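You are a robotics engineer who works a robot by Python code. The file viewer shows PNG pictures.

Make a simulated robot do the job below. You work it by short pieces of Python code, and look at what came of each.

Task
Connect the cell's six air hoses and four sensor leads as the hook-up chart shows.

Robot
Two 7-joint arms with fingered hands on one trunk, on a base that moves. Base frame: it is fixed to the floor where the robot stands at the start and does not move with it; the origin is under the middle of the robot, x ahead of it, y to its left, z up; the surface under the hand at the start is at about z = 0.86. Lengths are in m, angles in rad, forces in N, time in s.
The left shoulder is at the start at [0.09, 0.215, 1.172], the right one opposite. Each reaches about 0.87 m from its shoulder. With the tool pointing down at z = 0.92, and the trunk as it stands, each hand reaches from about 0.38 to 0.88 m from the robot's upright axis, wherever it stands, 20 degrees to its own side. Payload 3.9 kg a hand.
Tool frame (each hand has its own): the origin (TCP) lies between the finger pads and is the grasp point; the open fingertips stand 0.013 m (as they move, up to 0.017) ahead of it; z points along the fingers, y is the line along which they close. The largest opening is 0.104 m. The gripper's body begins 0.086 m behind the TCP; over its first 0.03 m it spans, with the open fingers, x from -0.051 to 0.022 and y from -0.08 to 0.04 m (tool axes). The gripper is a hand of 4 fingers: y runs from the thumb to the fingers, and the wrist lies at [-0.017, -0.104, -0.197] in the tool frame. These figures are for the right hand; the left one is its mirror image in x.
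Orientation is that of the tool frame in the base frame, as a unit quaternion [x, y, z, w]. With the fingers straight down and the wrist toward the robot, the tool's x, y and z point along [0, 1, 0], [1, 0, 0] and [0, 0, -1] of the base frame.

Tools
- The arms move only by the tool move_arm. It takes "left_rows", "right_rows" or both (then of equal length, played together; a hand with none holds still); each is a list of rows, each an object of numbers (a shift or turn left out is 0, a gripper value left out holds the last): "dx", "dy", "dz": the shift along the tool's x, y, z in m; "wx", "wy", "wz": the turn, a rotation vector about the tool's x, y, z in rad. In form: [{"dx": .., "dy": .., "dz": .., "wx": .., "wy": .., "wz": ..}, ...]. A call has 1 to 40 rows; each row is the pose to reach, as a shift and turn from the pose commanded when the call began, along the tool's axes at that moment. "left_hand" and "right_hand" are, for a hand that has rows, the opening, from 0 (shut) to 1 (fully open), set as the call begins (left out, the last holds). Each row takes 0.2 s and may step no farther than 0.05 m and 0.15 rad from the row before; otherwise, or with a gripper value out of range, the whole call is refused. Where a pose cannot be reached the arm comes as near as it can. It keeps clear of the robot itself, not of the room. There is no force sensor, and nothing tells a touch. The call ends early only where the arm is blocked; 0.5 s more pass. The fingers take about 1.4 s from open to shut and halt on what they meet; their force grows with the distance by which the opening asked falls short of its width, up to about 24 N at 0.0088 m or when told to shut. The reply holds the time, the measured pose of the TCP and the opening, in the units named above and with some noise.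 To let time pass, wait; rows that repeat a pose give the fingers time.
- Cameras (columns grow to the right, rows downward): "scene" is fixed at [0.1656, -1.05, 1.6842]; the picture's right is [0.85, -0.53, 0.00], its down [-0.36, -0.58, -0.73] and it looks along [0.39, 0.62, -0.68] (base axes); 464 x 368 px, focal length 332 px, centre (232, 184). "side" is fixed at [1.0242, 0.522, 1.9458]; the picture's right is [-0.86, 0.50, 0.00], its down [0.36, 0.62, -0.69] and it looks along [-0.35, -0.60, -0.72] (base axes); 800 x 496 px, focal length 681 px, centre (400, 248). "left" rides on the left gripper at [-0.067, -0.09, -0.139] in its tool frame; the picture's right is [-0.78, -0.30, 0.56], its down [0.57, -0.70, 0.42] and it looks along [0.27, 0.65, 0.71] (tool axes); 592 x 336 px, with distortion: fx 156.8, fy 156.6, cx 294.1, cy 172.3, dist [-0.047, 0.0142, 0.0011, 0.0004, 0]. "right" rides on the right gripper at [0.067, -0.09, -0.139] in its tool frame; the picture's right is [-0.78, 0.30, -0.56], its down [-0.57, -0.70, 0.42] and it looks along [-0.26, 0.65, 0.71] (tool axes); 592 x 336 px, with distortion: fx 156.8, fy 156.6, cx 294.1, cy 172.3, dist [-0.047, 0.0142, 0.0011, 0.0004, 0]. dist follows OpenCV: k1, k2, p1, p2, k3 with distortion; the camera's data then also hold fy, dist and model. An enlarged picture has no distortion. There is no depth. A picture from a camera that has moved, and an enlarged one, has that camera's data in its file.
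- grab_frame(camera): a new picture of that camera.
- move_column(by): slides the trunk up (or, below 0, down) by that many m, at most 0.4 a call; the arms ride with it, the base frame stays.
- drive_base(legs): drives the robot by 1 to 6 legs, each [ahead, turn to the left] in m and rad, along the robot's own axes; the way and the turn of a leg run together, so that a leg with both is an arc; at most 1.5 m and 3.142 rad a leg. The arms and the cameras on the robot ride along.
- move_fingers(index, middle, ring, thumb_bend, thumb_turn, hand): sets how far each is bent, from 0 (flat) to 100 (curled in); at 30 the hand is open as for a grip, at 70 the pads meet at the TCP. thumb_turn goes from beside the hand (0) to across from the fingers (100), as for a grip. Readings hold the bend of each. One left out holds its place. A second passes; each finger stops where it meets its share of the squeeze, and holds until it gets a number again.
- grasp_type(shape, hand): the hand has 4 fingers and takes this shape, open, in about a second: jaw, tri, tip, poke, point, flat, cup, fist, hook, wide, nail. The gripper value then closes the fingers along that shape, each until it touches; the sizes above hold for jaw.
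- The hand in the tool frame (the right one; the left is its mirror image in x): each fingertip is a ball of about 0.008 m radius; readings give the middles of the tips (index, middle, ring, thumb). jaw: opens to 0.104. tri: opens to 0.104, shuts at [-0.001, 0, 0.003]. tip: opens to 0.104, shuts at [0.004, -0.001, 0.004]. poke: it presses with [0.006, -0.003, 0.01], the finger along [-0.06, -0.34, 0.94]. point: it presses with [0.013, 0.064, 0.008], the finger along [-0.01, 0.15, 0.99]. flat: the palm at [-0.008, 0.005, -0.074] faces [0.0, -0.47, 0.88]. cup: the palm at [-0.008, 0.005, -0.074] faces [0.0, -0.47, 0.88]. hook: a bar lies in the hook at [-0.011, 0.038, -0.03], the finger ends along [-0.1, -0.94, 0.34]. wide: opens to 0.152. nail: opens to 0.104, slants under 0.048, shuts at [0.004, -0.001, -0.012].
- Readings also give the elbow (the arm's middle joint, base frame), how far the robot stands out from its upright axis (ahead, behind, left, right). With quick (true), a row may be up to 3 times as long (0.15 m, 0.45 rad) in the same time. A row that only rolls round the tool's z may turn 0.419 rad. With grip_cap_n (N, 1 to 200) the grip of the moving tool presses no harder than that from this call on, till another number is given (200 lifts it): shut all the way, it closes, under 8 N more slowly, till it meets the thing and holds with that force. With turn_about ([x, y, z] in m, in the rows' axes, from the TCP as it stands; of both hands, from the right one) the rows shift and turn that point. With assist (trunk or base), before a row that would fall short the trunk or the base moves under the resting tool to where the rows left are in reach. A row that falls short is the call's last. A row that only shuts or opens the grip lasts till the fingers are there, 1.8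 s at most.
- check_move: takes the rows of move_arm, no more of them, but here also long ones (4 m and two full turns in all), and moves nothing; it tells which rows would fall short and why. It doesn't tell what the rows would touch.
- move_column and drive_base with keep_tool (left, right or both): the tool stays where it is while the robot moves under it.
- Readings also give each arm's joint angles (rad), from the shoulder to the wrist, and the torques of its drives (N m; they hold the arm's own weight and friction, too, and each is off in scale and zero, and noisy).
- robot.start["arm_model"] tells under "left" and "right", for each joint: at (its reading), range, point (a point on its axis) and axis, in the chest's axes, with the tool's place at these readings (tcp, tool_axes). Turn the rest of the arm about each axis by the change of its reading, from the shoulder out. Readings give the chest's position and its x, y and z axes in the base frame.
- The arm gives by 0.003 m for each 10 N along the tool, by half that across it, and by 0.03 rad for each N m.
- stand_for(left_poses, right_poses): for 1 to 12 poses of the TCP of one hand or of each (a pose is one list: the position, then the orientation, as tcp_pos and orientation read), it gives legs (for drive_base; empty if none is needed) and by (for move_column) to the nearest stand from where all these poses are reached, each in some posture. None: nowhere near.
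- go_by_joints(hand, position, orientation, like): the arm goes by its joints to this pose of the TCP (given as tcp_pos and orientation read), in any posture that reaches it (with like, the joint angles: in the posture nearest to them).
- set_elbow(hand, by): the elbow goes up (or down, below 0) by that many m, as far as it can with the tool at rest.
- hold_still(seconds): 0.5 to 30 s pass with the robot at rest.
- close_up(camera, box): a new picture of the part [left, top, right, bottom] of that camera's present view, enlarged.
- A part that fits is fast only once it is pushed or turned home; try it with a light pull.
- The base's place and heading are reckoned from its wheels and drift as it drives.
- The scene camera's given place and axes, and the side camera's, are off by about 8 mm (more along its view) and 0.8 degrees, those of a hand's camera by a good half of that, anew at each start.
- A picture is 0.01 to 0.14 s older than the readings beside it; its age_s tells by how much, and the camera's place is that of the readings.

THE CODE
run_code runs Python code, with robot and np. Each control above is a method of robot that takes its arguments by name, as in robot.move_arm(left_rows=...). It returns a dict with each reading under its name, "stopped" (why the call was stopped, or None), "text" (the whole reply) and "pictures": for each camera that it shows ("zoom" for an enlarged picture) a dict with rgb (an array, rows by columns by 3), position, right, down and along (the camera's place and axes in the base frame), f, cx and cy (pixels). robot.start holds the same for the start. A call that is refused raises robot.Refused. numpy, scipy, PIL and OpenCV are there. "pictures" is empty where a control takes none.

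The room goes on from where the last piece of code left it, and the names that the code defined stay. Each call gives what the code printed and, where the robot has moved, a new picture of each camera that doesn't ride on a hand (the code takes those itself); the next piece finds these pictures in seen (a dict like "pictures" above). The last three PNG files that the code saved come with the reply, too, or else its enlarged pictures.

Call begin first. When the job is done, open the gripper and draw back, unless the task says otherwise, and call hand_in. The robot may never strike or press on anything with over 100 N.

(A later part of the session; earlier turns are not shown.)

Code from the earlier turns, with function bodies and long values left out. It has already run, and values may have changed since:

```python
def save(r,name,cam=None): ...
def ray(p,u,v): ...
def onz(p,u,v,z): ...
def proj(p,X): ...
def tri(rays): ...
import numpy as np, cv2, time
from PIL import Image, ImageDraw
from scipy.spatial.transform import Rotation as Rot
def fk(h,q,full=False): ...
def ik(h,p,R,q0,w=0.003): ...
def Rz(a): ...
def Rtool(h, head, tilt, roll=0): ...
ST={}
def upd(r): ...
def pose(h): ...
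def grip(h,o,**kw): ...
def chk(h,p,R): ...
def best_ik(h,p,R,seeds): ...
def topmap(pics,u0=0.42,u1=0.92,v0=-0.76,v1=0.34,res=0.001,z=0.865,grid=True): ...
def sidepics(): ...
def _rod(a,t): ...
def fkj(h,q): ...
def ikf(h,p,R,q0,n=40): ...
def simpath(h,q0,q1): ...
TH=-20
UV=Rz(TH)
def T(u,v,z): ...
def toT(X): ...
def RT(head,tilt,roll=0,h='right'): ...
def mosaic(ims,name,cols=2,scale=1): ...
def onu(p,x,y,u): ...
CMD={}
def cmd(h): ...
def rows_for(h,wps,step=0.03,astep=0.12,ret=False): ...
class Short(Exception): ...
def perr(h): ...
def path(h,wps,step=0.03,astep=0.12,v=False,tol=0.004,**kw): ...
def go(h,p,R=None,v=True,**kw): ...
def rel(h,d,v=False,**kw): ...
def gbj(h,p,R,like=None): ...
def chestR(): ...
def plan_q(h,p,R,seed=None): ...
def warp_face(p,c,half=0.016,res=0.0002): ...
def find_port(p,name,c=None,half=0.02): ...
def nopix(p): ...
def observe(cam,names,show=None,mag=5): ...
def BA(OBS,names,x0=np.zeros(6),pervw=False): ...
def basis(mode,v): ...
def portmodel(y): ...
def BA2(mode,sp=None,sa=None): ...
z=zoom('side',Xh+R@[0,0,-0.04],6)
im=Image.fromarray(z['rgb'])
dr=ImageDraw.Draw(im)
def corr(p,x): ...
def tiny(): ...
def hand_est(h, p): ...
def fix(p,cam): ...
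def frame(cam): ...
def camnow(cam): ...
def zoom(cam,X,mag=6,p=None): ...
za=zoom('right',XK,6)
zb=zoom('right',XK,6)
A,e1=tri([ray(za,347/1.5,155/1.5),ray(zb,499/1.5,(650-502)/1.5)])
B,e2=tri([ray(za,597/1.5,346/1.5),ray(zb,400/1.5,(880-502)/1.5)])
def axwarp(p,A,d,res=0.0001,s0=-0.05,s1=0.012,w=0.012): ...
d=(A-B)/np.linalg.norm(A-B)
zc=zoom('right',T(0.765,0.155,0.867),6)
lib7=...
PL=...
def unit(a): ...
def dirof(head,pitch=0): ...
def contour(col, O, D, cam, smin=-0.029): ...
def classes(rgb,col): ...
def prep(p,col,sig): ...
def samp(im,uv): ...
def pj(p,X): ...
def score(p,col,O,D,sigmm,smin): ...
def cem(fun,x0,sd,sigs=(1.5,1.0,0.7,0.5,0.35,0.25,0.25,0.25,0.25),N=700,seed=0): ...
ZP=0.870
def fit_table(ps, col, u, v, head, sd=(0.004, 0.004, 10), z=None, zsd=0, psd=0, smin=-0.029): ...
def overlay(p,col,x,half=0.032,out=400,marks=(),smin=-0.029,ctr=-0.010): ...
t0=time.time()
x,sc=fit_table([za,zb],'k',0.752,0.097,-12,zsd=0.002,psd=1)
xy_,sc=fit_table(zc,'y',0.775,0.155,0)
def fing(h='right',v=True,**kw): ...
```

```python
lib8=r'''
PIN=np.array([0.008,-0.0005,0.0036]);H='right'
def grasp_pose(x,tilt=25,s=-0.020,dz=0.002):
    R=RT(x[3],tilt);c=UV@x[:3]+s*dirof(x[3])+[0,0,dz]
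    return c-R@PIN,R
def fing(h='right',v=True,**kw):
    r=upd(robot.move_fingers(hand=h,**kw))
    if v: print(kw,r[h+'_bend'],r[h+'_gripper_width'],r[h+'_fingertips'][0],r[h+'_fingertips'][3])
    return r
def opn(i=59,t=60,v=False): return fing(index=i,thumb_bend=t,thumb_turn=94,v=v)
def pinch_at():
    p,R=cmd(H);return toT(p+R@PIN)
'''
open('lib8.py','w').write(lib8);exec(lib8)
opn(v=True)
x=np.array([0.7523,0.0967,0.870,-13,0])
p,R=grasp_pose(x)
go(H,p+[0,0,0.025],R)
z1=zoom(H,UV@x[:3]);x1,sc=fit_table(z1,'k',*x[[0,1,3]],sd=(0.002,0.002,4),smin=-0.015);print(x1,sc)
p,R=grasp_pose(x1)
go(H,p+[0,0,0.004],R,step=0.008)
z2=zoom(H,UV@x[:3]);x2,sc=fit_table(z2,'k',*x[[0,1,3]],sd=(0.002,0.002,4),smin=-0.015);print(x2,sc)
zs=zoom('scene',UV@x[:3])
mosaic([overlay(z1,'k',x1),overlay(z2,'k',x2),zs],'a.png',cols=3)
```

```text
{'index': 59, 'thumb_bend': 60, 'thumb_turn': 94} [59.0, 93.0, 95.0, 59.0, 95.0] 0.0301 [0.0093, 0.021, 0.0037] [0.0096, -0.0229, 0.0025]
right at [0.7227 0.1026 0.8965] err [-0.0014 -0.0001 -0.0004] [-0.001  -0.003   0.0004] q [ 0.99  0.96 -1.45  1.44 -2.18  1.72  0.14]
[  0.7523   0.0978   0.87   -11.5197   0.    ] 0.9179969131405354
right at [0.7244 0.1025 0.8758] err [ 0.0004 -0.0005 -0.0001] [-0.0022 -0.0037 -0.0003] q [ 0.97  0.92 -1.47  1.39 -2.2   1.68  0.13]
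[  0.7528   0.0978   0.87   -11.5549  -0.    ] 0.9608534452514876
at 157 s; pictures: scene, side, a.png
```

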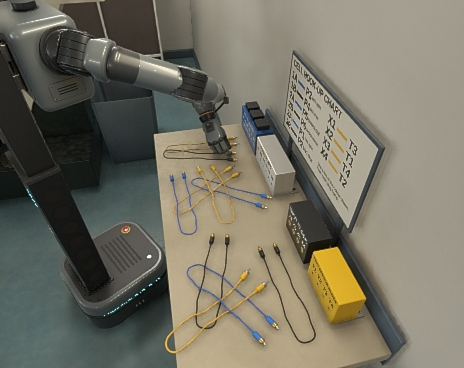

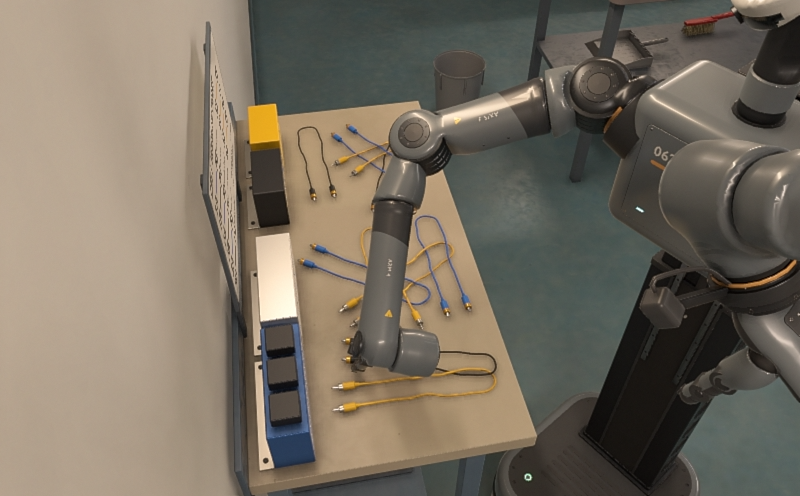

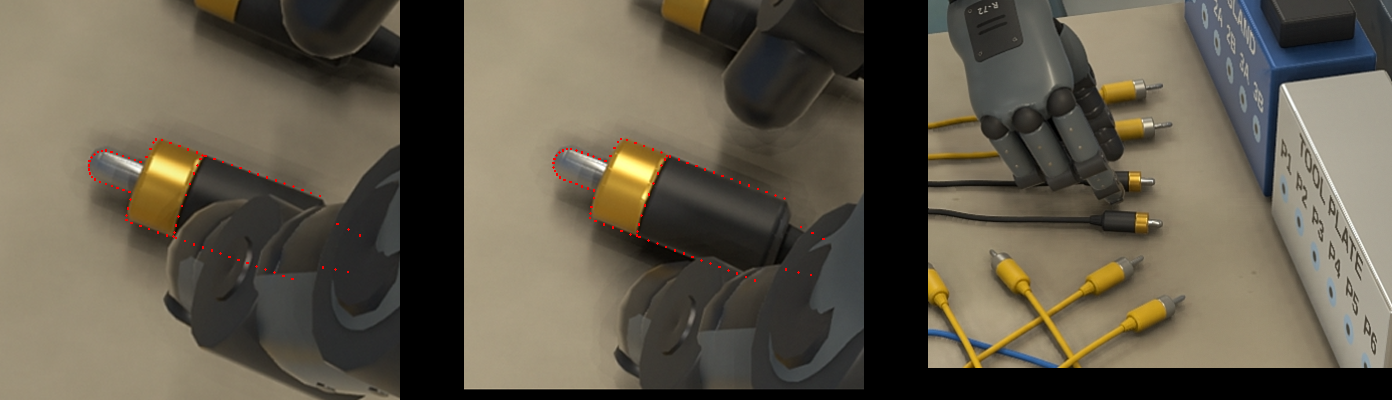

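```python
x2[3]=-12.5
p,R=grasp_pose(x2)
go(H,p+[0,0,0.002],R);print(ST['right_fingertips'],ST['right_joint torques'])
go(H,p,R);print(ST['right_fingertips'],ST['right_joint torques'])
fing(index=76,thumb_bend=76,thumb_turn=94)
upd(robot.hold_still(seconds=0.5));print(ST['right_fingertips'],ST['right_gripper_width'],perr(H),ST['right_joint torques'])
z3=zoom(H,UV@x[:3]);x3,sc=fit_table(z3,'k',*x2[[0,1,3]],sd=(0.002,0.002,4),smin=-0.02);print(x3,sc)
rel(H,[0,0,0.03],step=0.008,v=True);print(ST['right_fingertips'],ST['right_gripper_width'])
x4=x3+[0,0,0.03,0,0]
z4=zoom(H,UV@x4[:3]);zs=zoom('scene',UV@x4[:3])
mosaic([overlay(z3,'k',x3),overlay(z4,'k',x4),zs],'a.png',cols=3)
```

```text
right at [0.7243 0.1013 0.8739] err [-0.0003 -0.0022  0.    ] [-0.0027 -0.0027 -0.0002] q [ 0.97  0.91 -1.47  1.38 -2.2   1.68  0.14]
[[0.0093, 0.021, 0.0037], [-0.0106, -0.0042, -0.0449], [-0.0302, -0.0072, -0.054], [0.0096, -0.0229, 0.0025]] [11.11, 6.01, 4.05, 0.65, 0.32, 0.56, 0.02]
right at [0.7239 0.1037 0.8737] err [-0.0008  0.0002  0.0018] [-0.0027 -0.0027 -0.0002] q [ 0.96  0.91 -1.47  1.37 -2.2   1.68  0.13]
[[0.0093, 0.021, 0.0037], [-0.0106, -0.0042, -0.0449], [-0.0302, -0.0072, -0.054], [0.0096, -0.0229, 0.0025]] [10.77, 6.12, 3.88, 0.72, 0.27, 0.57, 0.06]
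{'index': 76, 'thumb_bend': 76, 'thumb_turn': 94} [64.0, 93.0, 95.0, 77.0, 97.0] 0.0002 [0.0084, 0.0162, 0.0029] [0.0099, 0.0038, -0.0018]
[[0.0084, 0.0162, 0.0029], [-0.0106, -0.0042, -0.0449], [-0.0302, -0.0072, -0.054], [0.0099, 0.0038, -0.0018]] 0.0002 (array([-0.0001,  0.0007,  0.0026]), array([-0.0008, -0.0025,  0.0002])) [8.75, 6.51, 2.69, 0.85, 0.61, 0.39, -0.12]
[ 0.7506  0.0912  0.87   -5.7852  0.    ] 0.8666303408012586
right at [0.7239 0.104  0.9018] err [-0.0007  0.0004 -0.0001] [0.0009 0.0019 0.0009] q [ 1.    0.96 -1.45  1.46 -2.17  1.73  0.13]
[[0.0082, 0.012, 0.0019], [-0.0106, -0.0042, -0.0449], [-0.0302, -0.0072, -0.054], [0.0092, -0.0001, -0.0016]] 0.0002
at 161 s; pictures: scene, side, a.png
```

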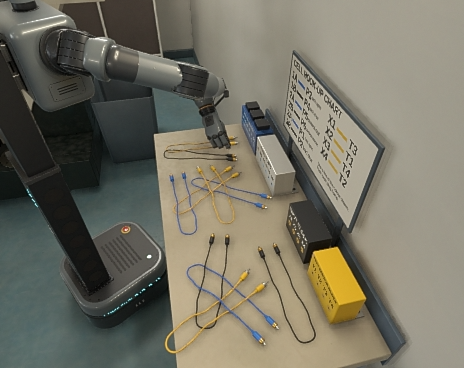

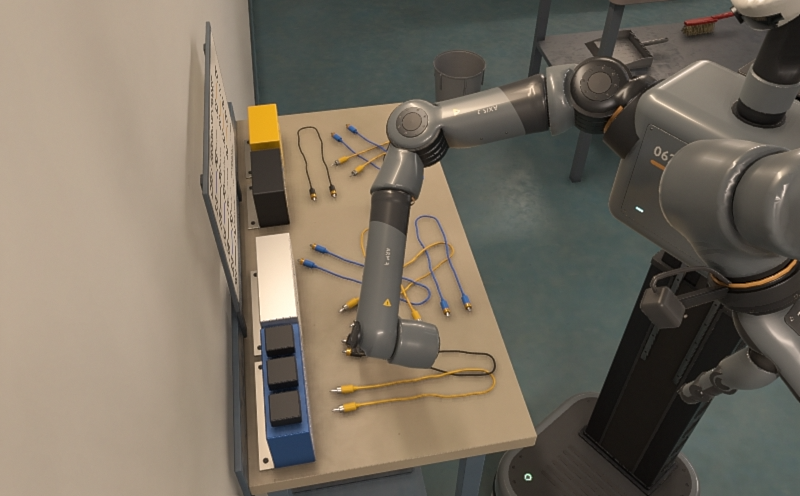

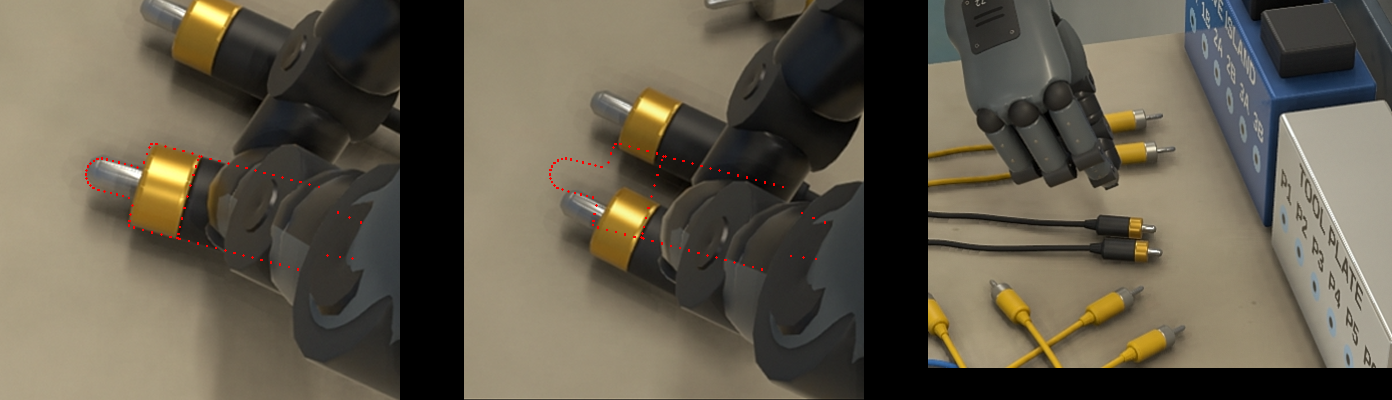

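```python
opn(64,65,v=True)
R=RT(0,25)
go(H,T(0.785,0.02,0.90)-R@PIN,R)
go(H,T(0.785,0.02,0.877)-R@PIN,R,step=0.008)
t0=None
for z in np.arange(0.876,0.8645,-0.001):
    go(H,T(0.785,0.02,z)-R@PIN,R,v=False)
    f=robot.grab_frame(camera=H)['pictures'][H];tq=np.array(ST['right_joint torques'])
    if t0 is None:t0=tq
    print('%.4f'%z,perr(H)[0],'cam z %.4f'%(f['position'][2]-z),tq-t0,ST['right_fingertips'][0],ST['right_fingertips'][3])
    if tq[0]-t0[0]<-3.5: break
zz=zoom(H,T(0.785,0.02,z));zs=zoom('scene',T(0.785,0.02,z))
im=Image.fromarray(zz['rgb']);dr=ImageDraw.Draw(im)
for i in (0,3):
    X=zz['tool'][0]+zz['tool'][1]@ST['right_fingertips'][i];c=proj(zz,X)[0];r=0.008*zz['f']/((X-zz['position'])@zz['along']);dr.ellipse([c[0]-r,c[1]-r,c[0]+r,c[1]+r],outline='red')
mosaic([im,zs],'a.png')
rel(H,[0,0,0.03])
```

```text
{'index': 64, 'thumb_bend': 65, 'thumb_turn': 94} [64.0, 93.0, 95.0, 65.0, 96.0] 0.0166 [0.0082, 0.015, 0.0033] [0.0084, -0.0164, 0.0026]
right at [0.7731 0.0183 0.8995] err [-0.0032 -0.0012 -0.0004] [-0.0029  0.004  -0.0034] q [ 0.97  1.22 -1.52  1.55 -2.28  1.48 -0.1 ]
right at [0.7745 0.0188 0.8765] err [-0.0018 -0.0007 -0.0004] [-0.0024  0.0036 -0.0057] q [ 0.94  1.16 -1.52  1.49 -2.3   1.45 -0.09]
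0.8760 [-0.0004 -0.0008  0.0002] cam z 0.1558 [0. 0. 0. 0. 0. 0. 0.] [0.0082, 0.015, 0.0033] [0.008, -0.0167, 0.0023]
0.8750 [-0.0005 -0.0007  0.0011] cam z 0.1568 [0.28 0.7  0.11 0.19 0.   0.06 0.  ] [0.0082, 0.015, 0.0033] [0.008, -0.0167, 0.0023]
0.8740 [-0.0007  0.0008  0.0008] cam z 0.1562 [ 0.01  0.12 -0.12 -0.1  -0.05  0.05  0.03] [0.0082, 0.015, 0.0033] [0.008, -0.0167, 0.0023]
0.8730 [-0.0011 -0.0018  0.0004] cam z 0.1555 [ 0.02 -0.31 -0.01 -0.07  0.    0.01  0.03] [0.0082, 0.015, 0.0033] [0.008, -0.0167, 0.0023]
0.8720 [-0.0011 -0.0017  0.0012] cam z 0.1563 [ 0.12 -0.06  0.01 -0.16  0.01 -0.05 -0.03] [0.0082, 0.015, 0.0033] [0.008, -0.0167, 0.0023]
0.8710 [-0.0002 -0.0001  0.0006] cam z 0.1568 [ 0.16  0.69 -0.14  0.38 -0.01  0.02  0.03] [0.0082, 0.015, 0.0033] [0.0074, -0.0174, 0.0028]
0.8700 [-0.0006 -0.0009  0.0009] cam z 0.1576 [-0.38  0.44 -0.35  0.46  0.06 -0.08 -0.04] [0.0082, 0.015, 0.0033] [0.0074, -0.0174, 0.0028]
0.8690 [-0.0005 -0.0011  0.0019] cam z 0.1581 [-1.1   0.25 -0.83  0.21  0.2  -0.04 -0.12] [0.0082, 0.015, 0.0033] [0.0079, -0.0167, 0.0028]
0.8680 [-0.0008 -0.0005  0.0033] cam z 0.1599 [-2.25 -0.75 -1.56  0.19  0.38 -0.35 -0.29] [0.0082, 0.015, 0.0033] [0.0073, -0.0169, 0.004]
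0.8670 [-0.0001 -0.0008  0.0033] cam z 0.1591 [-2.03 -0.77 -1.61  0.6   0.55 -0.25 -0.28] [0.0082, 0.015, 0.0033] [0.0083, -0.0173, 0.003]
right SHORT [-0.0003 -0.0006  0.0047] [ 0.0028 -0.0034 -0.0045] at [0.7759 0.0189 0.8706] [0.932, 1.147, -1.524, 1.464, -2.313, 1.435, -0.082]
Traceback (most recent call last):
  File "code31", line 8, in <module>
    go(H,T(0.785,0.02,z)-R@PIN,R,v=False)
    ~~^^^^^^^^^^^^^^^^^^^^^^^^^^^^^^^^^^^
Short
at 170 s; pictures: scene, side
```

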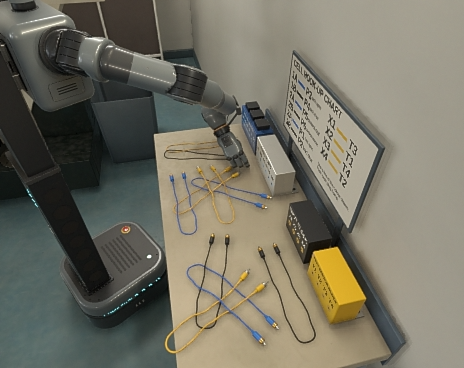

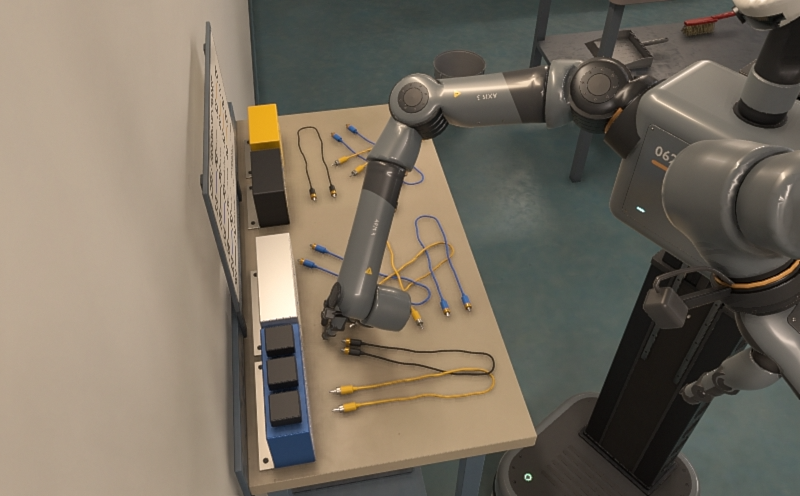

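```python
R=RT(0,25)
go(H,T(0.785,0.02,0.90)-R@PIN,R,tol=0.008)
gbj(H,T(0.74,0.0,0.96),R)
Xh=T(0.68,0.0,1.0)
for Xh in (T(0.68,0.0,1.0),T(0.72,-0.1,1.0),T(0.7,0.1,1.0),T(0.75,0.15,1.05)):
  for hd,tl in ((85,45),(85,35),(80,30)):
    print(toT(Xh),hd,tl,plan_q(H,Xh,RT(hd,tl))[:3])
```

```text
right at [0.7766 0.0203 0.8959] err [ 0.0004  0.0008 -0.004 ] [-0.0054 -0.0004  0.0021] q [ 0.97  1.2  -1.52  1.53 -2.29  1.48 -0.1 ]
right gbj [ 0.7408 -0.001   0.9603] (array([ 0.0008, -0.001 ,  0.0003]), array([-0.0005,  0.0005,  0.0072])) [1.216, 1.415, -1.747, 1.838, -2.183, 1.496, -0.021]
[0.68 0.   1.  ] 85 45 (array([ 1.0338,  2.0385, -2.0563,  1.9734, -1.7711, -0.4275, -1.934 ]), np.float64(1.296554638279832e-12), np.float64(0.5093563733966806))
[0.68 0.   1.  ] 85 35 (array([ 1.7747,  2.2674, -2.518 ,  2.081 , -2.3944,  0.0736, -1.5638]), np.float64(1.3822912219995584e-09), np.float64(0.047625374785010166))
[0.68 0.   1.  ] 80 30 (array([ 1.6618,  2.2178, -2.3573,  2.2222, -2.7455,  0.3267, -1.1174]), np.float64(7.802510258640493e-10), np.float64(0.11682624344136983))
[ 0.72 -0.1   1.  ] 85 45 (array([ 0.7141,  2.0276, -1.7532,  1.7046, -2.1797, -0.564 , -1.4193]), np.float64(7.36621891257958e-14), np.float64(0.5380394299465308))
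[ 0.72 -0.1   1.  ] 85 35 (array([ 0.5831,  2.0914, -1.548 ,  1.808 , -2.2106, -0.3456, -1.462 ]), np.float64(1.6683502380074185e-11), np.float64(0.4741902184165512))
[ 0.72 -0.1   1.  ] 80 30 (array([ 0.7446,  2.1285, -1.6827,  1.8777, -2.0163, -0.1852, -1.6782]), np.float64(3.7287378564827477e-10), np.float64(0.4371608286277304))
[0.7 0.1 1. ] 85 45 (array([-0.5055,  1.6086, -0.0379,  2.1161, -2.8623,  0.2977, -0.8792]), np.float64(0.0011654914243141076), np.float64(0.0))
[0.7 0.1 1. ] 85 35 (array([ 0.4672,  1.8542, -1.0308,  2.2191, -2.8623,  0.4559, -0.732 ]), np.float64(0.0012434475467974467), np.float64(0.0))
[0.7 0.1 1. ] 80 30 (array([ 0.7696,  1.8315, -1.3024,  2.2463, -2.7438,  0.6259, -0.8193]), np.float64(1.7641952310260303e-12), np.float64(0.1185485772555066))
[0.75 0.15 1.05] 85 45 (array([ 0.4097,  1.7661, -0.8191,  2.0656, -2.6523,  0.3362, -0.8606]), np.float64(1.2188494548520605e-10), np.float64(0.21005368155610915))
[0.75 0.15 1.05] 85 35 (array([ 1.027 ,  1.7775, -1.4152,  2.0695, -2.4421,  0.4625, -1.0958]), np.float64(7.684980656133256e-12), np.float64(0.4202413525425217))
[0.75 0.15 1.05] 80 30 (array([ 1.1425,  1.7408, -1.4877,  2.0959, -2.4194,  0.6552, -1.0759]), np.float64(1.0750692902947716e-13), np.float64(0.41740764320731616))
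at 172 s; pictures: scene, side
```

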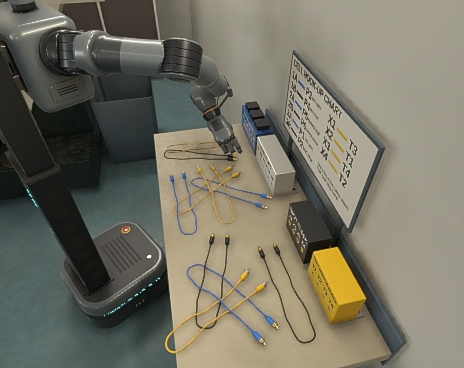

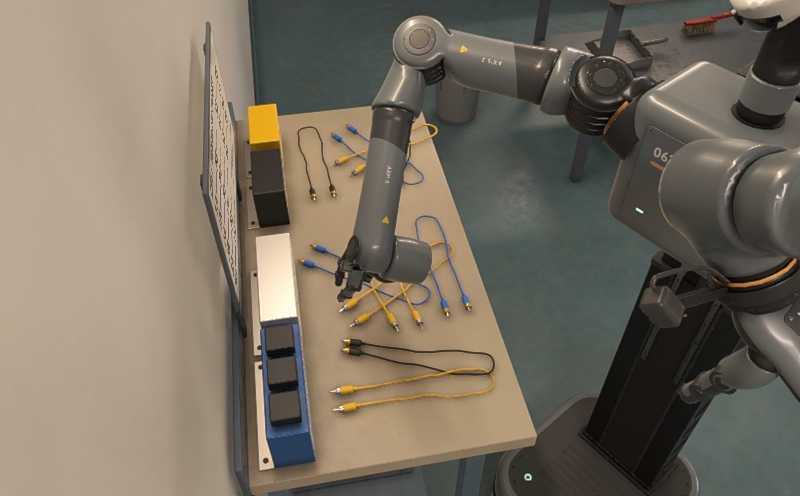

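```python
Xh=T(0.74,0.16,1.05)
go(H,T(0.72,0.16,1.03),RT(40,25));go(H,Xh,RT(85,42))
ims=[]
def shot(lbl):
    p,R=cmd(H);z=zoom('side',p+R@[0,0,-0.01],6);c=proj(z,p+R@[0,0,-0.01])[0].astype(int)
    im=Image.fromarray(z['rgb']);dr=ImageDraw.Draw(im)
    for i in (0,3):
        X=p+R@ST['right_fingertips'][i];cc=proj(z,X)[0];r=0.008*z['f']/((X-z['position'])@z['along']);dr.ellipse([cc[0]-r,cc[1]-r,cc[0]+r,cc[1]+r],outline='red')
    ims.append(np.array(im)[max(0,c[1]-170):c[1]+170,c[0]-200:c[0]+200]);print(lbl,ST['right_fingertips'],ST['right_bend'])
shot('fingers')
upd(robot.grasp_type(shape='nail',hand=H));grip(H,0.25);shot('nail.25');grip(H,0.13);shot('nail.13')
mosaic(ims,'a.png',cols=3,scale=1.2)
```

```text
right at [0.7188 0.1616 1.0296] err [-0.0012  0.0016 -0.0004] [-0.0043  0.0026 -0.0036] q [ 1.39  1.35 -1.68  2.08 -2.33  1.46 -0.39]
right at [0.7397 0.1602 1.0503] err [-0.0003  0.0002  0.0003] [-0.0053 -0.0023 -0.0011] q [ 1.32  1.78 -1.76  2.15 -2.78  0.43 -0.69]
fingers [[0.0083, 0.0163, 0.0034], [-0.0106, -0.0042, -0.0449], [-0.0302, -0.0072, -0.054], [0.0069, -0.0218, 0.0028]] [64.0, 93.0, 95.0, 62.0, 96.0]
nail.25 [[0.009, 0.0202, -0.0122], [-0.0107, -0.0028, -0.0461], [-0.0302, -0.0072, -0.054], [0.0014, -0.0212, -0.0135]] [71.0, 93.0, 95.0, 50.0, 100.0]
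nail.13 [[0.0076, 0.0132, -0.0133], [-0.0107, -0.0028, -0.0461], [-0.0302, -0.0072, -0.054], [0.0013, -0.0165, -0.0131]] [74.0, 93.0, 95.0, 50.0, 100.0]
at 180 s; pictures: scene, side, a.png
```

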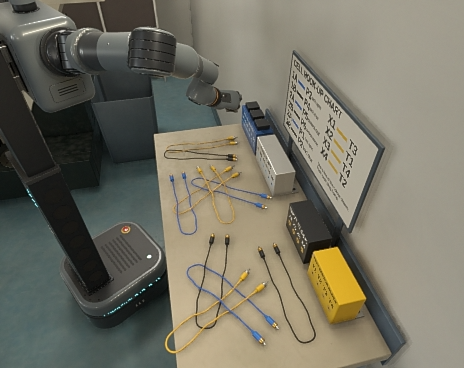

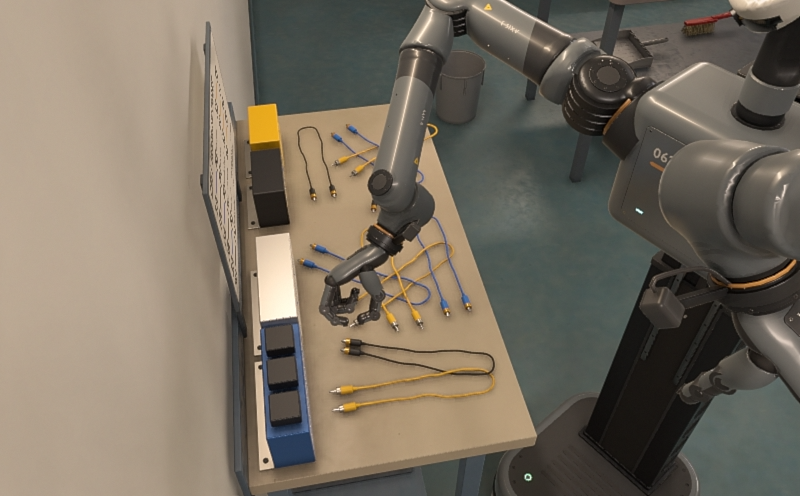

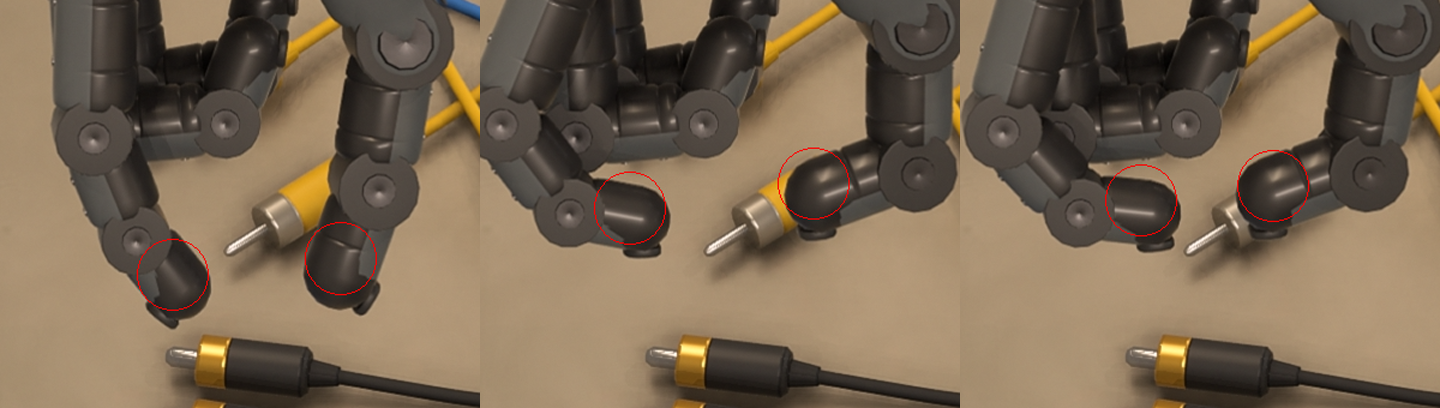

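```python
lib9=r'''
def tips_overlay(z,im=None):
    im=im or Image.fromarray(z['rgb']);dr=ImageDraw.Draw(im)
    for i in (0,3):
        X=z['tool'][0]+z['tool'][1]@ST['right_fingertips'][i];c=proj(z,X)[0];r=0.008*z['f']/((X-z['position'])@z['along']);dr.ellipse([c[0]-r,c[1]-r,c[0]+r,c[1]+r],outline='red')
    return im
def tips(): return np.array(ST['right_fingertips'])[[0,3]]
def path(h,wps,step=0.03,astep=0.12,v=False,tol=0.006,**kw):
    _,ps=rows_for(h,wps,step,astep,True)
    for k in range(0,len(ps),40):
        part=ps[k:k+40];rows=rows_for(h,part,1,1)
        r=upd(robot.move_arm(**{h+'_rows':rows},**kw));CMD[h]=part[-1]
        e,ea=perr(h)
        head=r['text'].split('clock:')[0].strip()
        if head: print('TEXT:',head)
        if r['stopped'] or np.linalg.norm(e)>tol or np.linalg.norm(ea)>0.05:
            if r['stopped'] or head or np.linalg.norm(e)>0.012: CMD[h]=pose(h)
            print(h,'SHORT',e,ea,'at',toT(pose(h)[0]),ST[h+'_joint angles']);raise Short()
    if v: print(h,'at',toT(pose(h)[0]),'err',e,ea,'q',np.round(ST[h+'_joint angles'],2))
    return r
'''
open('lib9.py','w').write(lib9);exec(lib9)
upd(robot.grasp_type(shape='tip',hand=H));grip(H,0.27)
go(H,T(0.72,0.16,1.0),RT(40,25))
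R=RT(0,25);go(H,T(0.755,0.18,0.915)-R@PIN,R)
z1=zoom(H,T(0.765,0.2,0.87),5);x1,sc=fit_table(z1,'y',0.778,0.2,0,sd=(0.005,0.005,8));print(x1,sc)
mosaic([tips_overlay(z1),overlay(z1,'y',x1,out=336)],'a.png')
```

```text
right at [0.7204 0.1611 0.9995] err [ 0.0004  0.0011 -0.0005] [ 0.      0.0029 -0.0029] q [ 1.32  1.29 -1.69  2.02 -2.4   1.43 -0.34]
right at [0.7452 0.1795 0.9147] err [-0.0011 -0.     -0.0002] [-0.0018  0.0042  0.0009] q [ 1.15  0.82 -1.56  1.34 -2.17  1.66 -0.  ]
[0.7779 0.1998 0.87   4.1883 0.    ] 0.9670297852099434
at 186 s; pictures: scene, side, a.png
```

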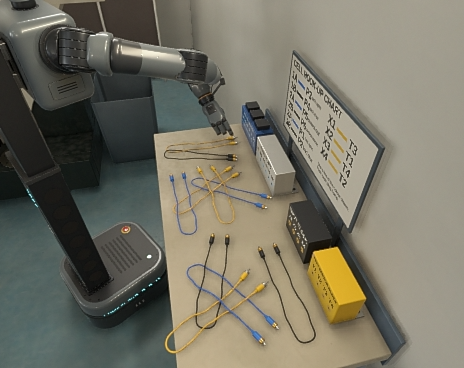

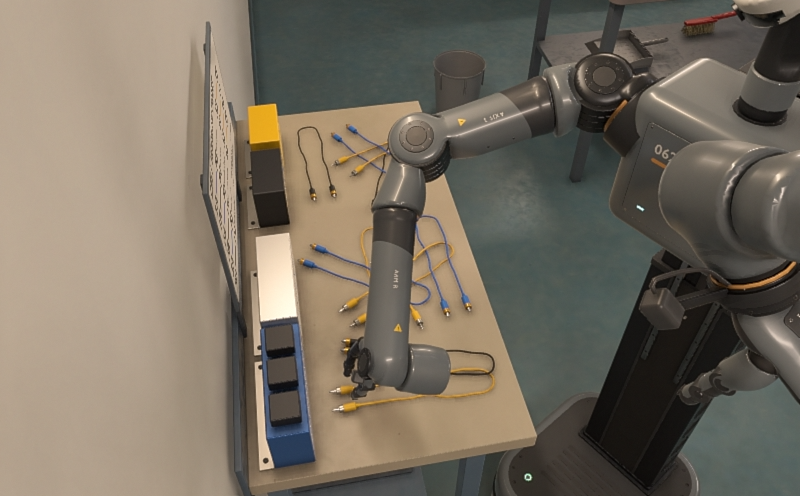

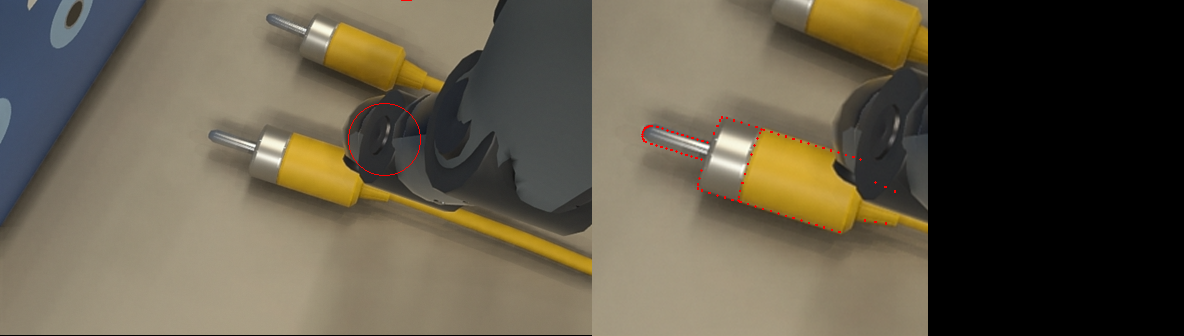

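```python
def Qof(yv):
    yv=unit(np.array(yv,float));ax=np.cross(yv,[0,1,0]);return Rot.from_rotvec(unit(ax)*np.arcsin(np.linalg.norm(ax))).as_matrix()
Qt=Qof([0.008,0.0297,0.0016]);PINt=np.array([0.004,-0.001,0.0035])
R=RT(x1[3],25)@Qt;c=UV@x1[:3]-0.020*dirof(x1[3]);c[2]=0.871
go(H,c+[0,0,0.03]-R@PINt,R)
go(H,c+[0,0,0.002]-R@PINt,R,step=0.008);print(ST['right_joint torques'])
go(H,c+[0,0,-0.001]-R@PINt,R,step=0.008);print(ST['right_joint torques'],tips())
z2=zoom(H,c,6)
grip(H,0.0,grip_cap_n=5);print(ST['right_gripper_width'],tips(),perr(H),ST['right_joint torques'])
upd(robot.hold_still(seconds=1));print(ST['right_gripper_width'],tips())
z3=zoom(H,c,6)
rel(H,[0,0,0.024],step=0.008);print(ST['right_gripper_width'],tips())
z4=zoom(H,c+[0,0,0.024],6);zs=zoom('scene',c)
mosaic([tips_overlay(z2),z3,z4,zs],'a.png')
```

```text
right at [0.7516 0.1983 0.9035] err [-0.0011  0.0001  0.001 ] [-0.0036 -0.0009 -0.0044] q [ 1.12  0.71 -1.5   1.14 -2.11  1.67  0.07]
right at [0.753  0.1963 0.8737] err [ 0.0003 -0.0019 -0.0008] [-0.0037 -0.0049 -0.0024] q [ 1.09  0.65 -1.51  1.05 -2.13  1.62  0.06]
[12.5, 6.07, 3.44, 0.49, 0.26, 0.47, 0.1]
right at [0.7534 0.1969 0.8725] err [ 0.0007 -0.0012  0.001 ] [-0.0037 -0.0049 -0.0024] q [ 1.09  0.65 -1.51  1.04 -2.13  1.61  0.05]
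[11.94, 5.65, 3.46, 0.55, 0.29, 0.33, 0.03] [[ 0.0091  0.0204  0.0045]
 [-0.0004 -0.0233  0.0031]]
0.0071 [[ 0.0085  0.0111  0.0038]
 [-0.0004 -0.0134  0.0031]] (array([ 0.0007, -0.0013,  0.0014]), array([-0.002 , -0.0024, -0.0015])) [11.26, 4.57, 3.14, 0.32, 0.44, 0.49, -0.06]
0.0073 [[ 0.0085  0.0111  0.0038]
 [-0.0004 -0.0134  0.0031]]
0.004 [[ 0.0079  0.0109  0.0049]
 [-0.0004 -0.0134  0.0031]]
at 192 s; pictures: scene, side, a.png
```

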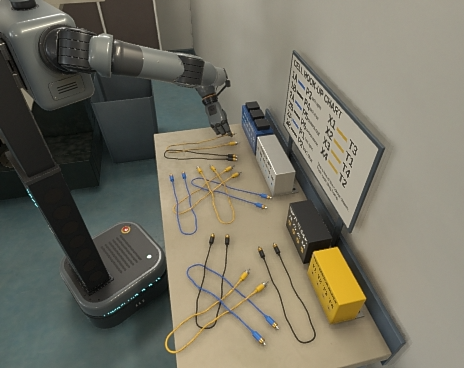

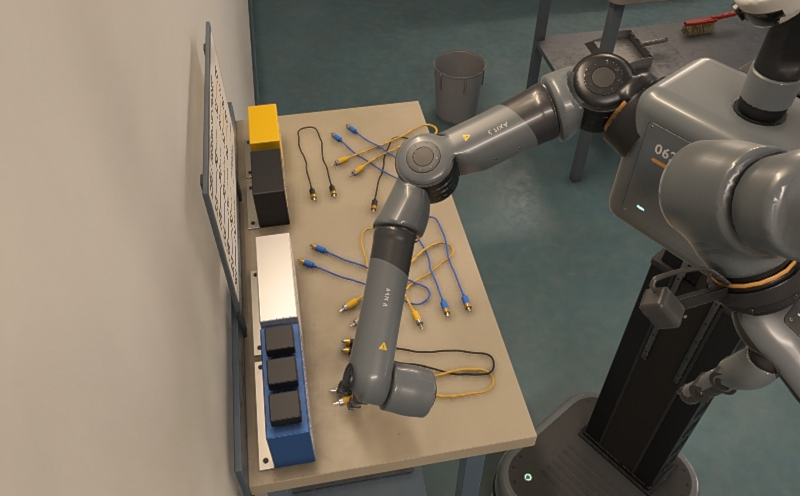

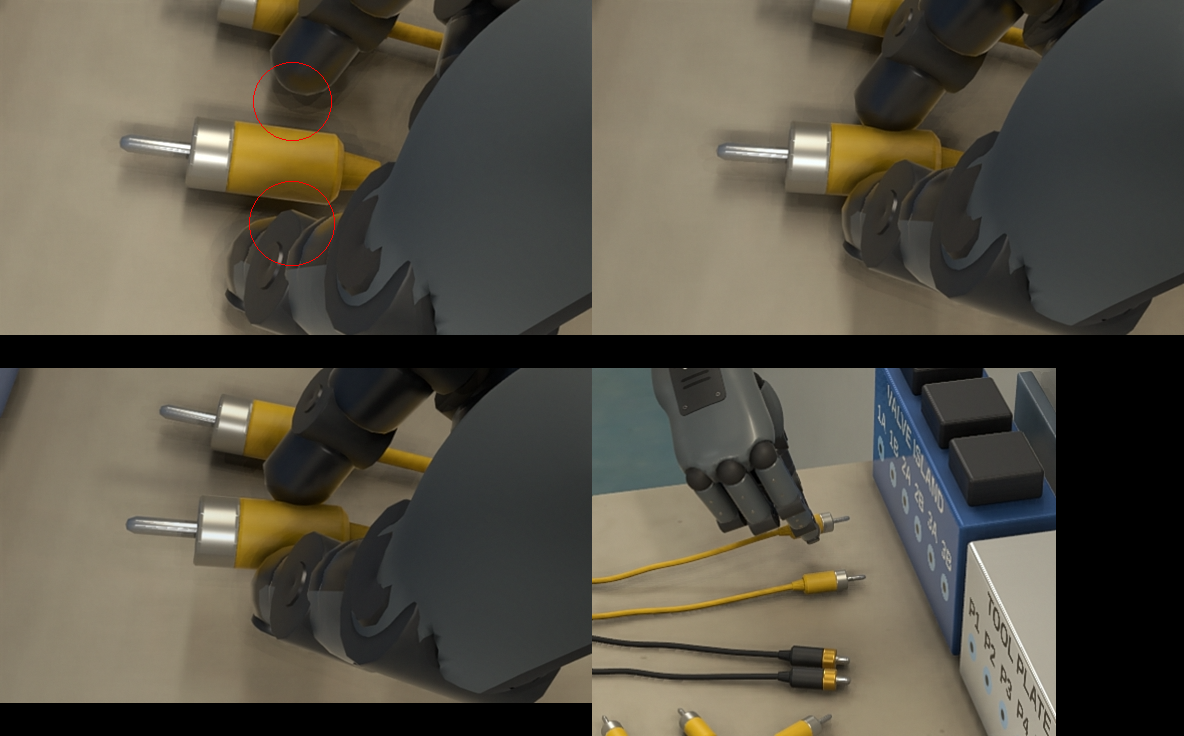

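```python
def fit_hand(z,col,x0=None,sd=(0.002,0.002,4)):
    return fit_table(z,col,*x0[[0,1,3]],sd=sd,z=x0[2],smin=-0.02)
x0=x1+[0,0,0.024,0,0];ims=[]
for cap in (5,5,10,16,24,24):
    grip(H,0.0,grip_cap_n=cap);upd(robot.hold_still(seconds=2))
    z=zoom(H,c+[0,0,0.024],6);xx,sc=fit_hand(z,'y',x0)
    print(cap,ST['right_gripper_width'],tips().ravel(),xx,round(sc,2),proj(z,UV@xx[:3]+0.012*dirof(xx[3]))[0]-[z['cx'],z['cy']]);ims.append(overlay(z,'y',xx,out=300,smin=-0.02))
mosaic(ims,'a.png',cols=3)
```

```text
5 0.004 [ 0.0079  0.0109  0.0049 -0.0004 -0.0134  0.0031] [ 0.7777  0.2009  0.894   6.7388 -0.    ] 0.98 [-183.3308  166.1817]
5 0.004 [ 0.0079  0.0109  0.0049 -0.0004 -0.0134  0.0031] [0.7777 0.2009 0.894  6.7557 0.    ] 0.98 [-183.3354  166.2071]
10 0.0067 [ 0.0083  0.0109  0.0038 -0.0004 -0.0134  0.0031] [ 0.7773  0.201   0.894   7.3974 -0.    ] 0.96 [-181.5193  167.6459]
16 0.0066 [ 0.0089  0.01    0.0044 -0.0004 -0.0134  0.0031] [ 0.7776  0.2008  0.894   6.7308 -0.    ] 0.97 [-182.3607  165.933 ]
24 0.0044 [ 0.0089  0.01    0.0044  0.0005 -0.0116  0.0025] [0.7773 0.2014 0.894  7.9812 0.    ] 0.94 [-181.9798  170.4685]
24 0.0052 [ 0.0089  0.01    0.0044  0.0013 -0.0117  0.0029] [0.7778 0.2005 0.894  5.8699 0.    ] 0.94 [-183.0009  163.4459]
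at 207 s; pictures: scene, side, a.png
```

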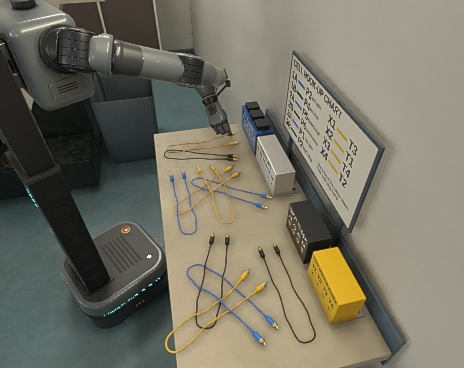

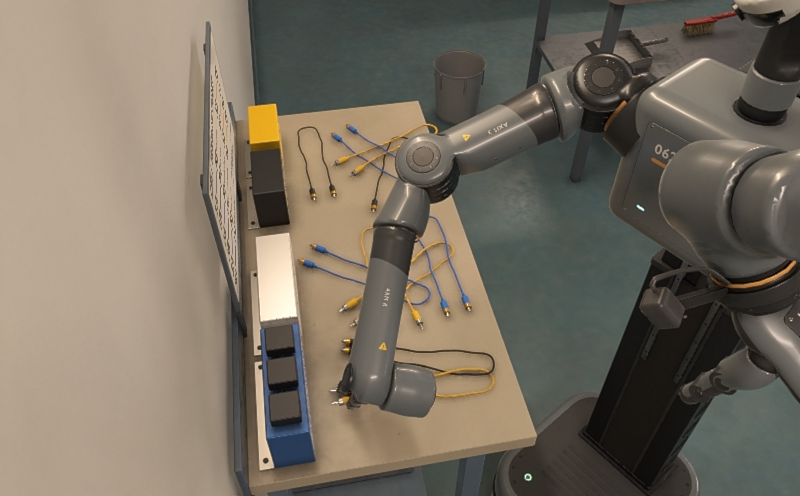

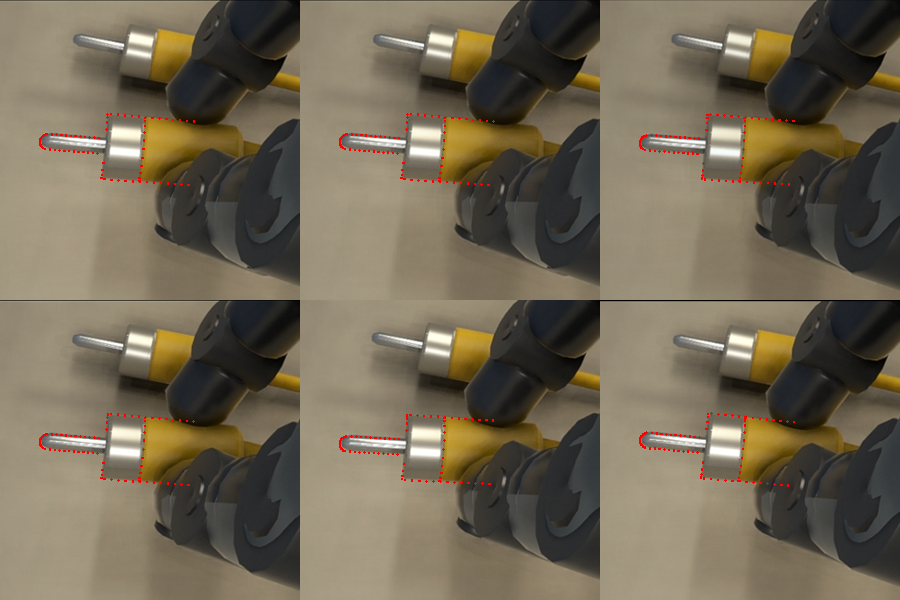

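```python
def Rg(head,tilt=25,roll=0): return RT(head,tilt,roll)@Qt
def gop(u,v,z,head=0,tilt=25,roll=0,**kw):
    R=Rg(head,tilt,roll);return go(H,T(u,v,z)-R@PINt,R,**kw)
def can(u,v,z,head=0,tilt=25,roll=0,seed=None):
    R=Rg(head,tilt,roll);q,e,m,_=plan_q(H,T(u,v,z)-R@PINt,R,seed);return np.round(q,2),round(float(e),4),round(float(m),2)
for a in ((0.70,0.19,1.05,0,35),(0.66,0.17,1.2,0,50),(0.64,0.17,1.3,0,60),(0.64,0.17,1.4,0,70),(0.64,0.17,1.52,0,80),(0.64,0.17,1.52,40,80)): print(a,can(*a))
gop(0.70,0.19,1.05,0,35,step=0.02)
gop(0.66,0.17,1.2,0,50,step=0.02)
zs=zoom('scene',T(0.62,0.15,0.95),3);zd=zoom('side',T(0.62,0.15,0.9),3)
mosaic([zs,cv2.resize(zd['rgb'],(594,368))],'a.png')
```

```text
(0.7, 0.19, 1.05, 0, 35) (array([ 1.7 ,  0.88, -1.98,  1.65, -1.67,  1.65,  0.49]), 0.0, 0.35)
(0.66, 0.17, 1.2, 0, 50) (array([ 2.17,  0.98, -2.13,  2.  , -1.55,  1.76,  0.71]), 0.0, 0.25)
(0.64, 0.17, 1.3, 0, 60) (array([ 2.47,  0.99, -2.18,  2.08, -1.47,  1.85,  0.73]), 0.0, 0.15)
(0.64, 0.17, 1.4, 0, 70) (array([ 2.69,  1.02, -2.2 ,  2.04, -1.49,  1.97,  0.63]), 0.0, 0.04)
(0.64, 0.17, 1.52, 0, 80) (array([ 2.93,  1.01, -2.26,  1.91, -1.57,  2.01,  0.42]), 0.0111, 0.0)
(0.64, 0.17, 1.52, 40, 80) (array([ 2.21,  1.76, -1.22,  2.34, -1.93,  1.83, -0.15]), 0.0, 0.17)
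right at [0.6943 0.1898 1.0504] err [-0.0003 -0.0004 -0.0001] [0.001  0.0021 0.0004] q [ 1.48  0.94 -1.7   1.67 -1.85  1.82  0.46]
right at [0.6544 0.169  1.1998] err [-0.0003 -0.0013  0.0007] [ 0.0038  0.0003 -0.0007] q [ 2.08  1.03 -2.02  2.01 -1.61  1.84  0.71]
at 211 s; pictures: scene, side, a.png
```

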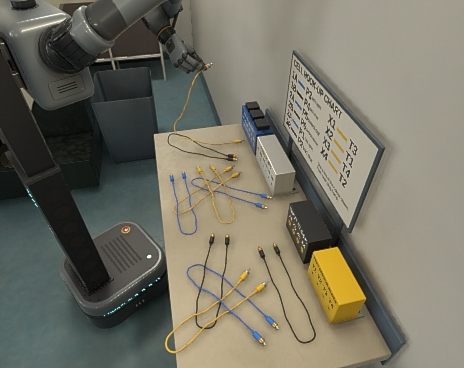

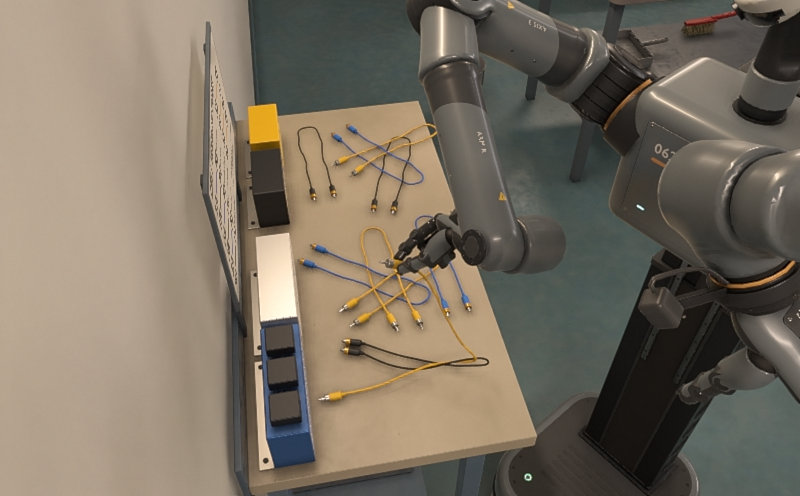

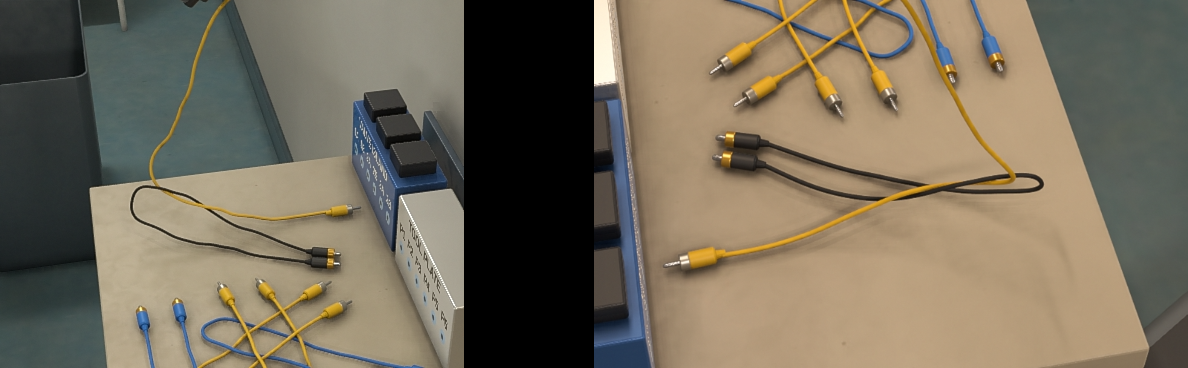

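```python
def column(by):
    r=upd(robot.move_column(by=by))
    for h in list(CMD): CMD[h]=(CMD[h][0]+[0,0,by],CMD[h][1])
    print('column',ST['trunk travel left (down, up)'],perr(H))
def look(X,mag=3,name='a.png',extra=()):
    zs=zoom('scene',X,mag);zd=zoom('side',X,mag)
    mosaic([zs,cv2.resize(zd['rgb'],(594,368),interpolation=cv2.INTER_AREA)]+list(extra),name)
column(0.15)
look(T(0.62,0.15,1.0),2.5)
```

```text
column [-0.939, 0.001] (array([ 0.0008, -0.0002, -0.0009]), array([-0.0014, -0.0003,  0.0011]))
at 215 s; pictures: scene, side, a.png
```

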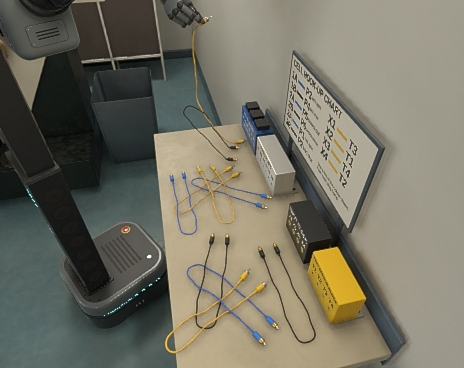

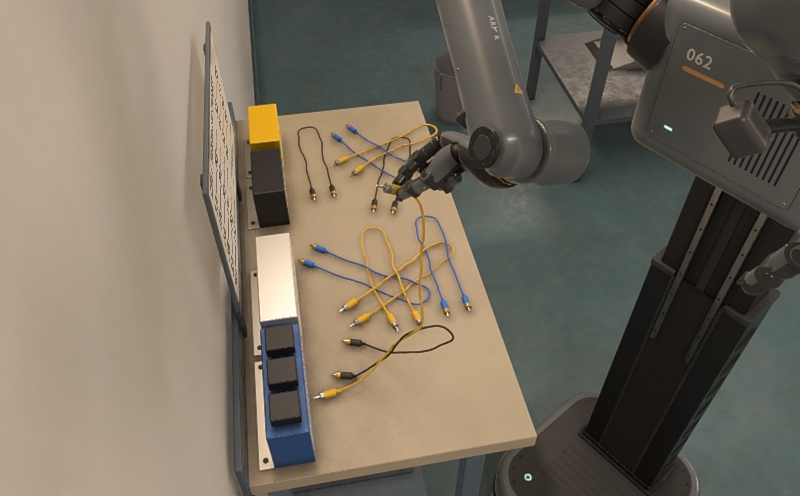

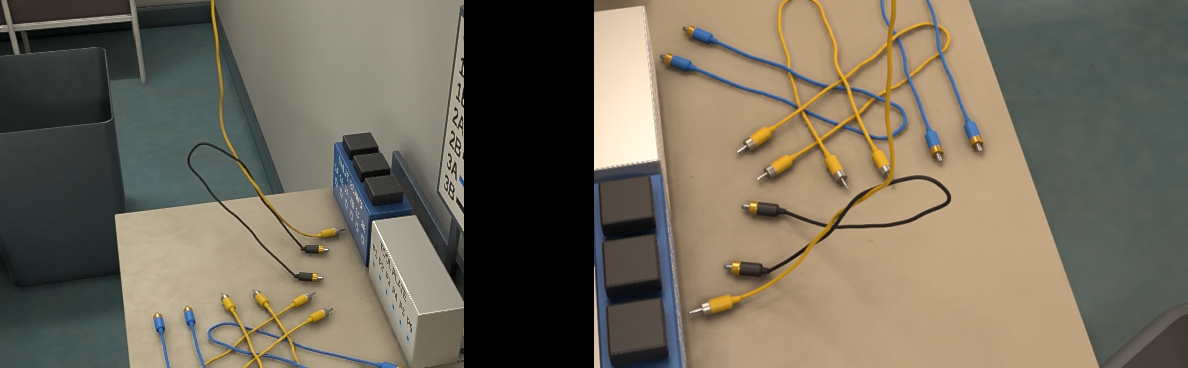

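```python
print(can(0.66,0.17,1.44,20,60),can(0.66,0.17,1.54,30,70))
gop(0.66,0.17,1.44,20,60,step=0.015)
look(T(0.66,0.15,1.0),3)
gop(0.66,0.17,1.53,30,70,step=0.012)
upd(robot.hold_still(seconds=1))
look(T(0.66,0.15,1.0),3,'b.png')
```

```text
(array([ 2.37,  1.27, -2.06,  2.3 , -1.82,  1.8 ,  0.49]), 0.0, 0.2) (array([ 2.42,  1.58, -1.81,  2.41, -1.96,  1.86,  0.19]), 0.0, 0.11)
right at [0.6564 0.1667 1.4388] err [ 0.0012 -0.0018  0.0006] [ 0.0032  0.0016 -0.0013] q [ 2.32  1.3  -2.    2.31 -1.84  1.84  0.48]
right at [0.6557 0.1665 1.527 ] err [-0.0001 -0.0014 -0.0004] [ 0.0039 -0.0049  0.0035] q [ 2.52  1.55 -1.95  2.42 -1.96  1.82  0.25]
at 223 s; pictures: scene, side, a.png, b.png
```

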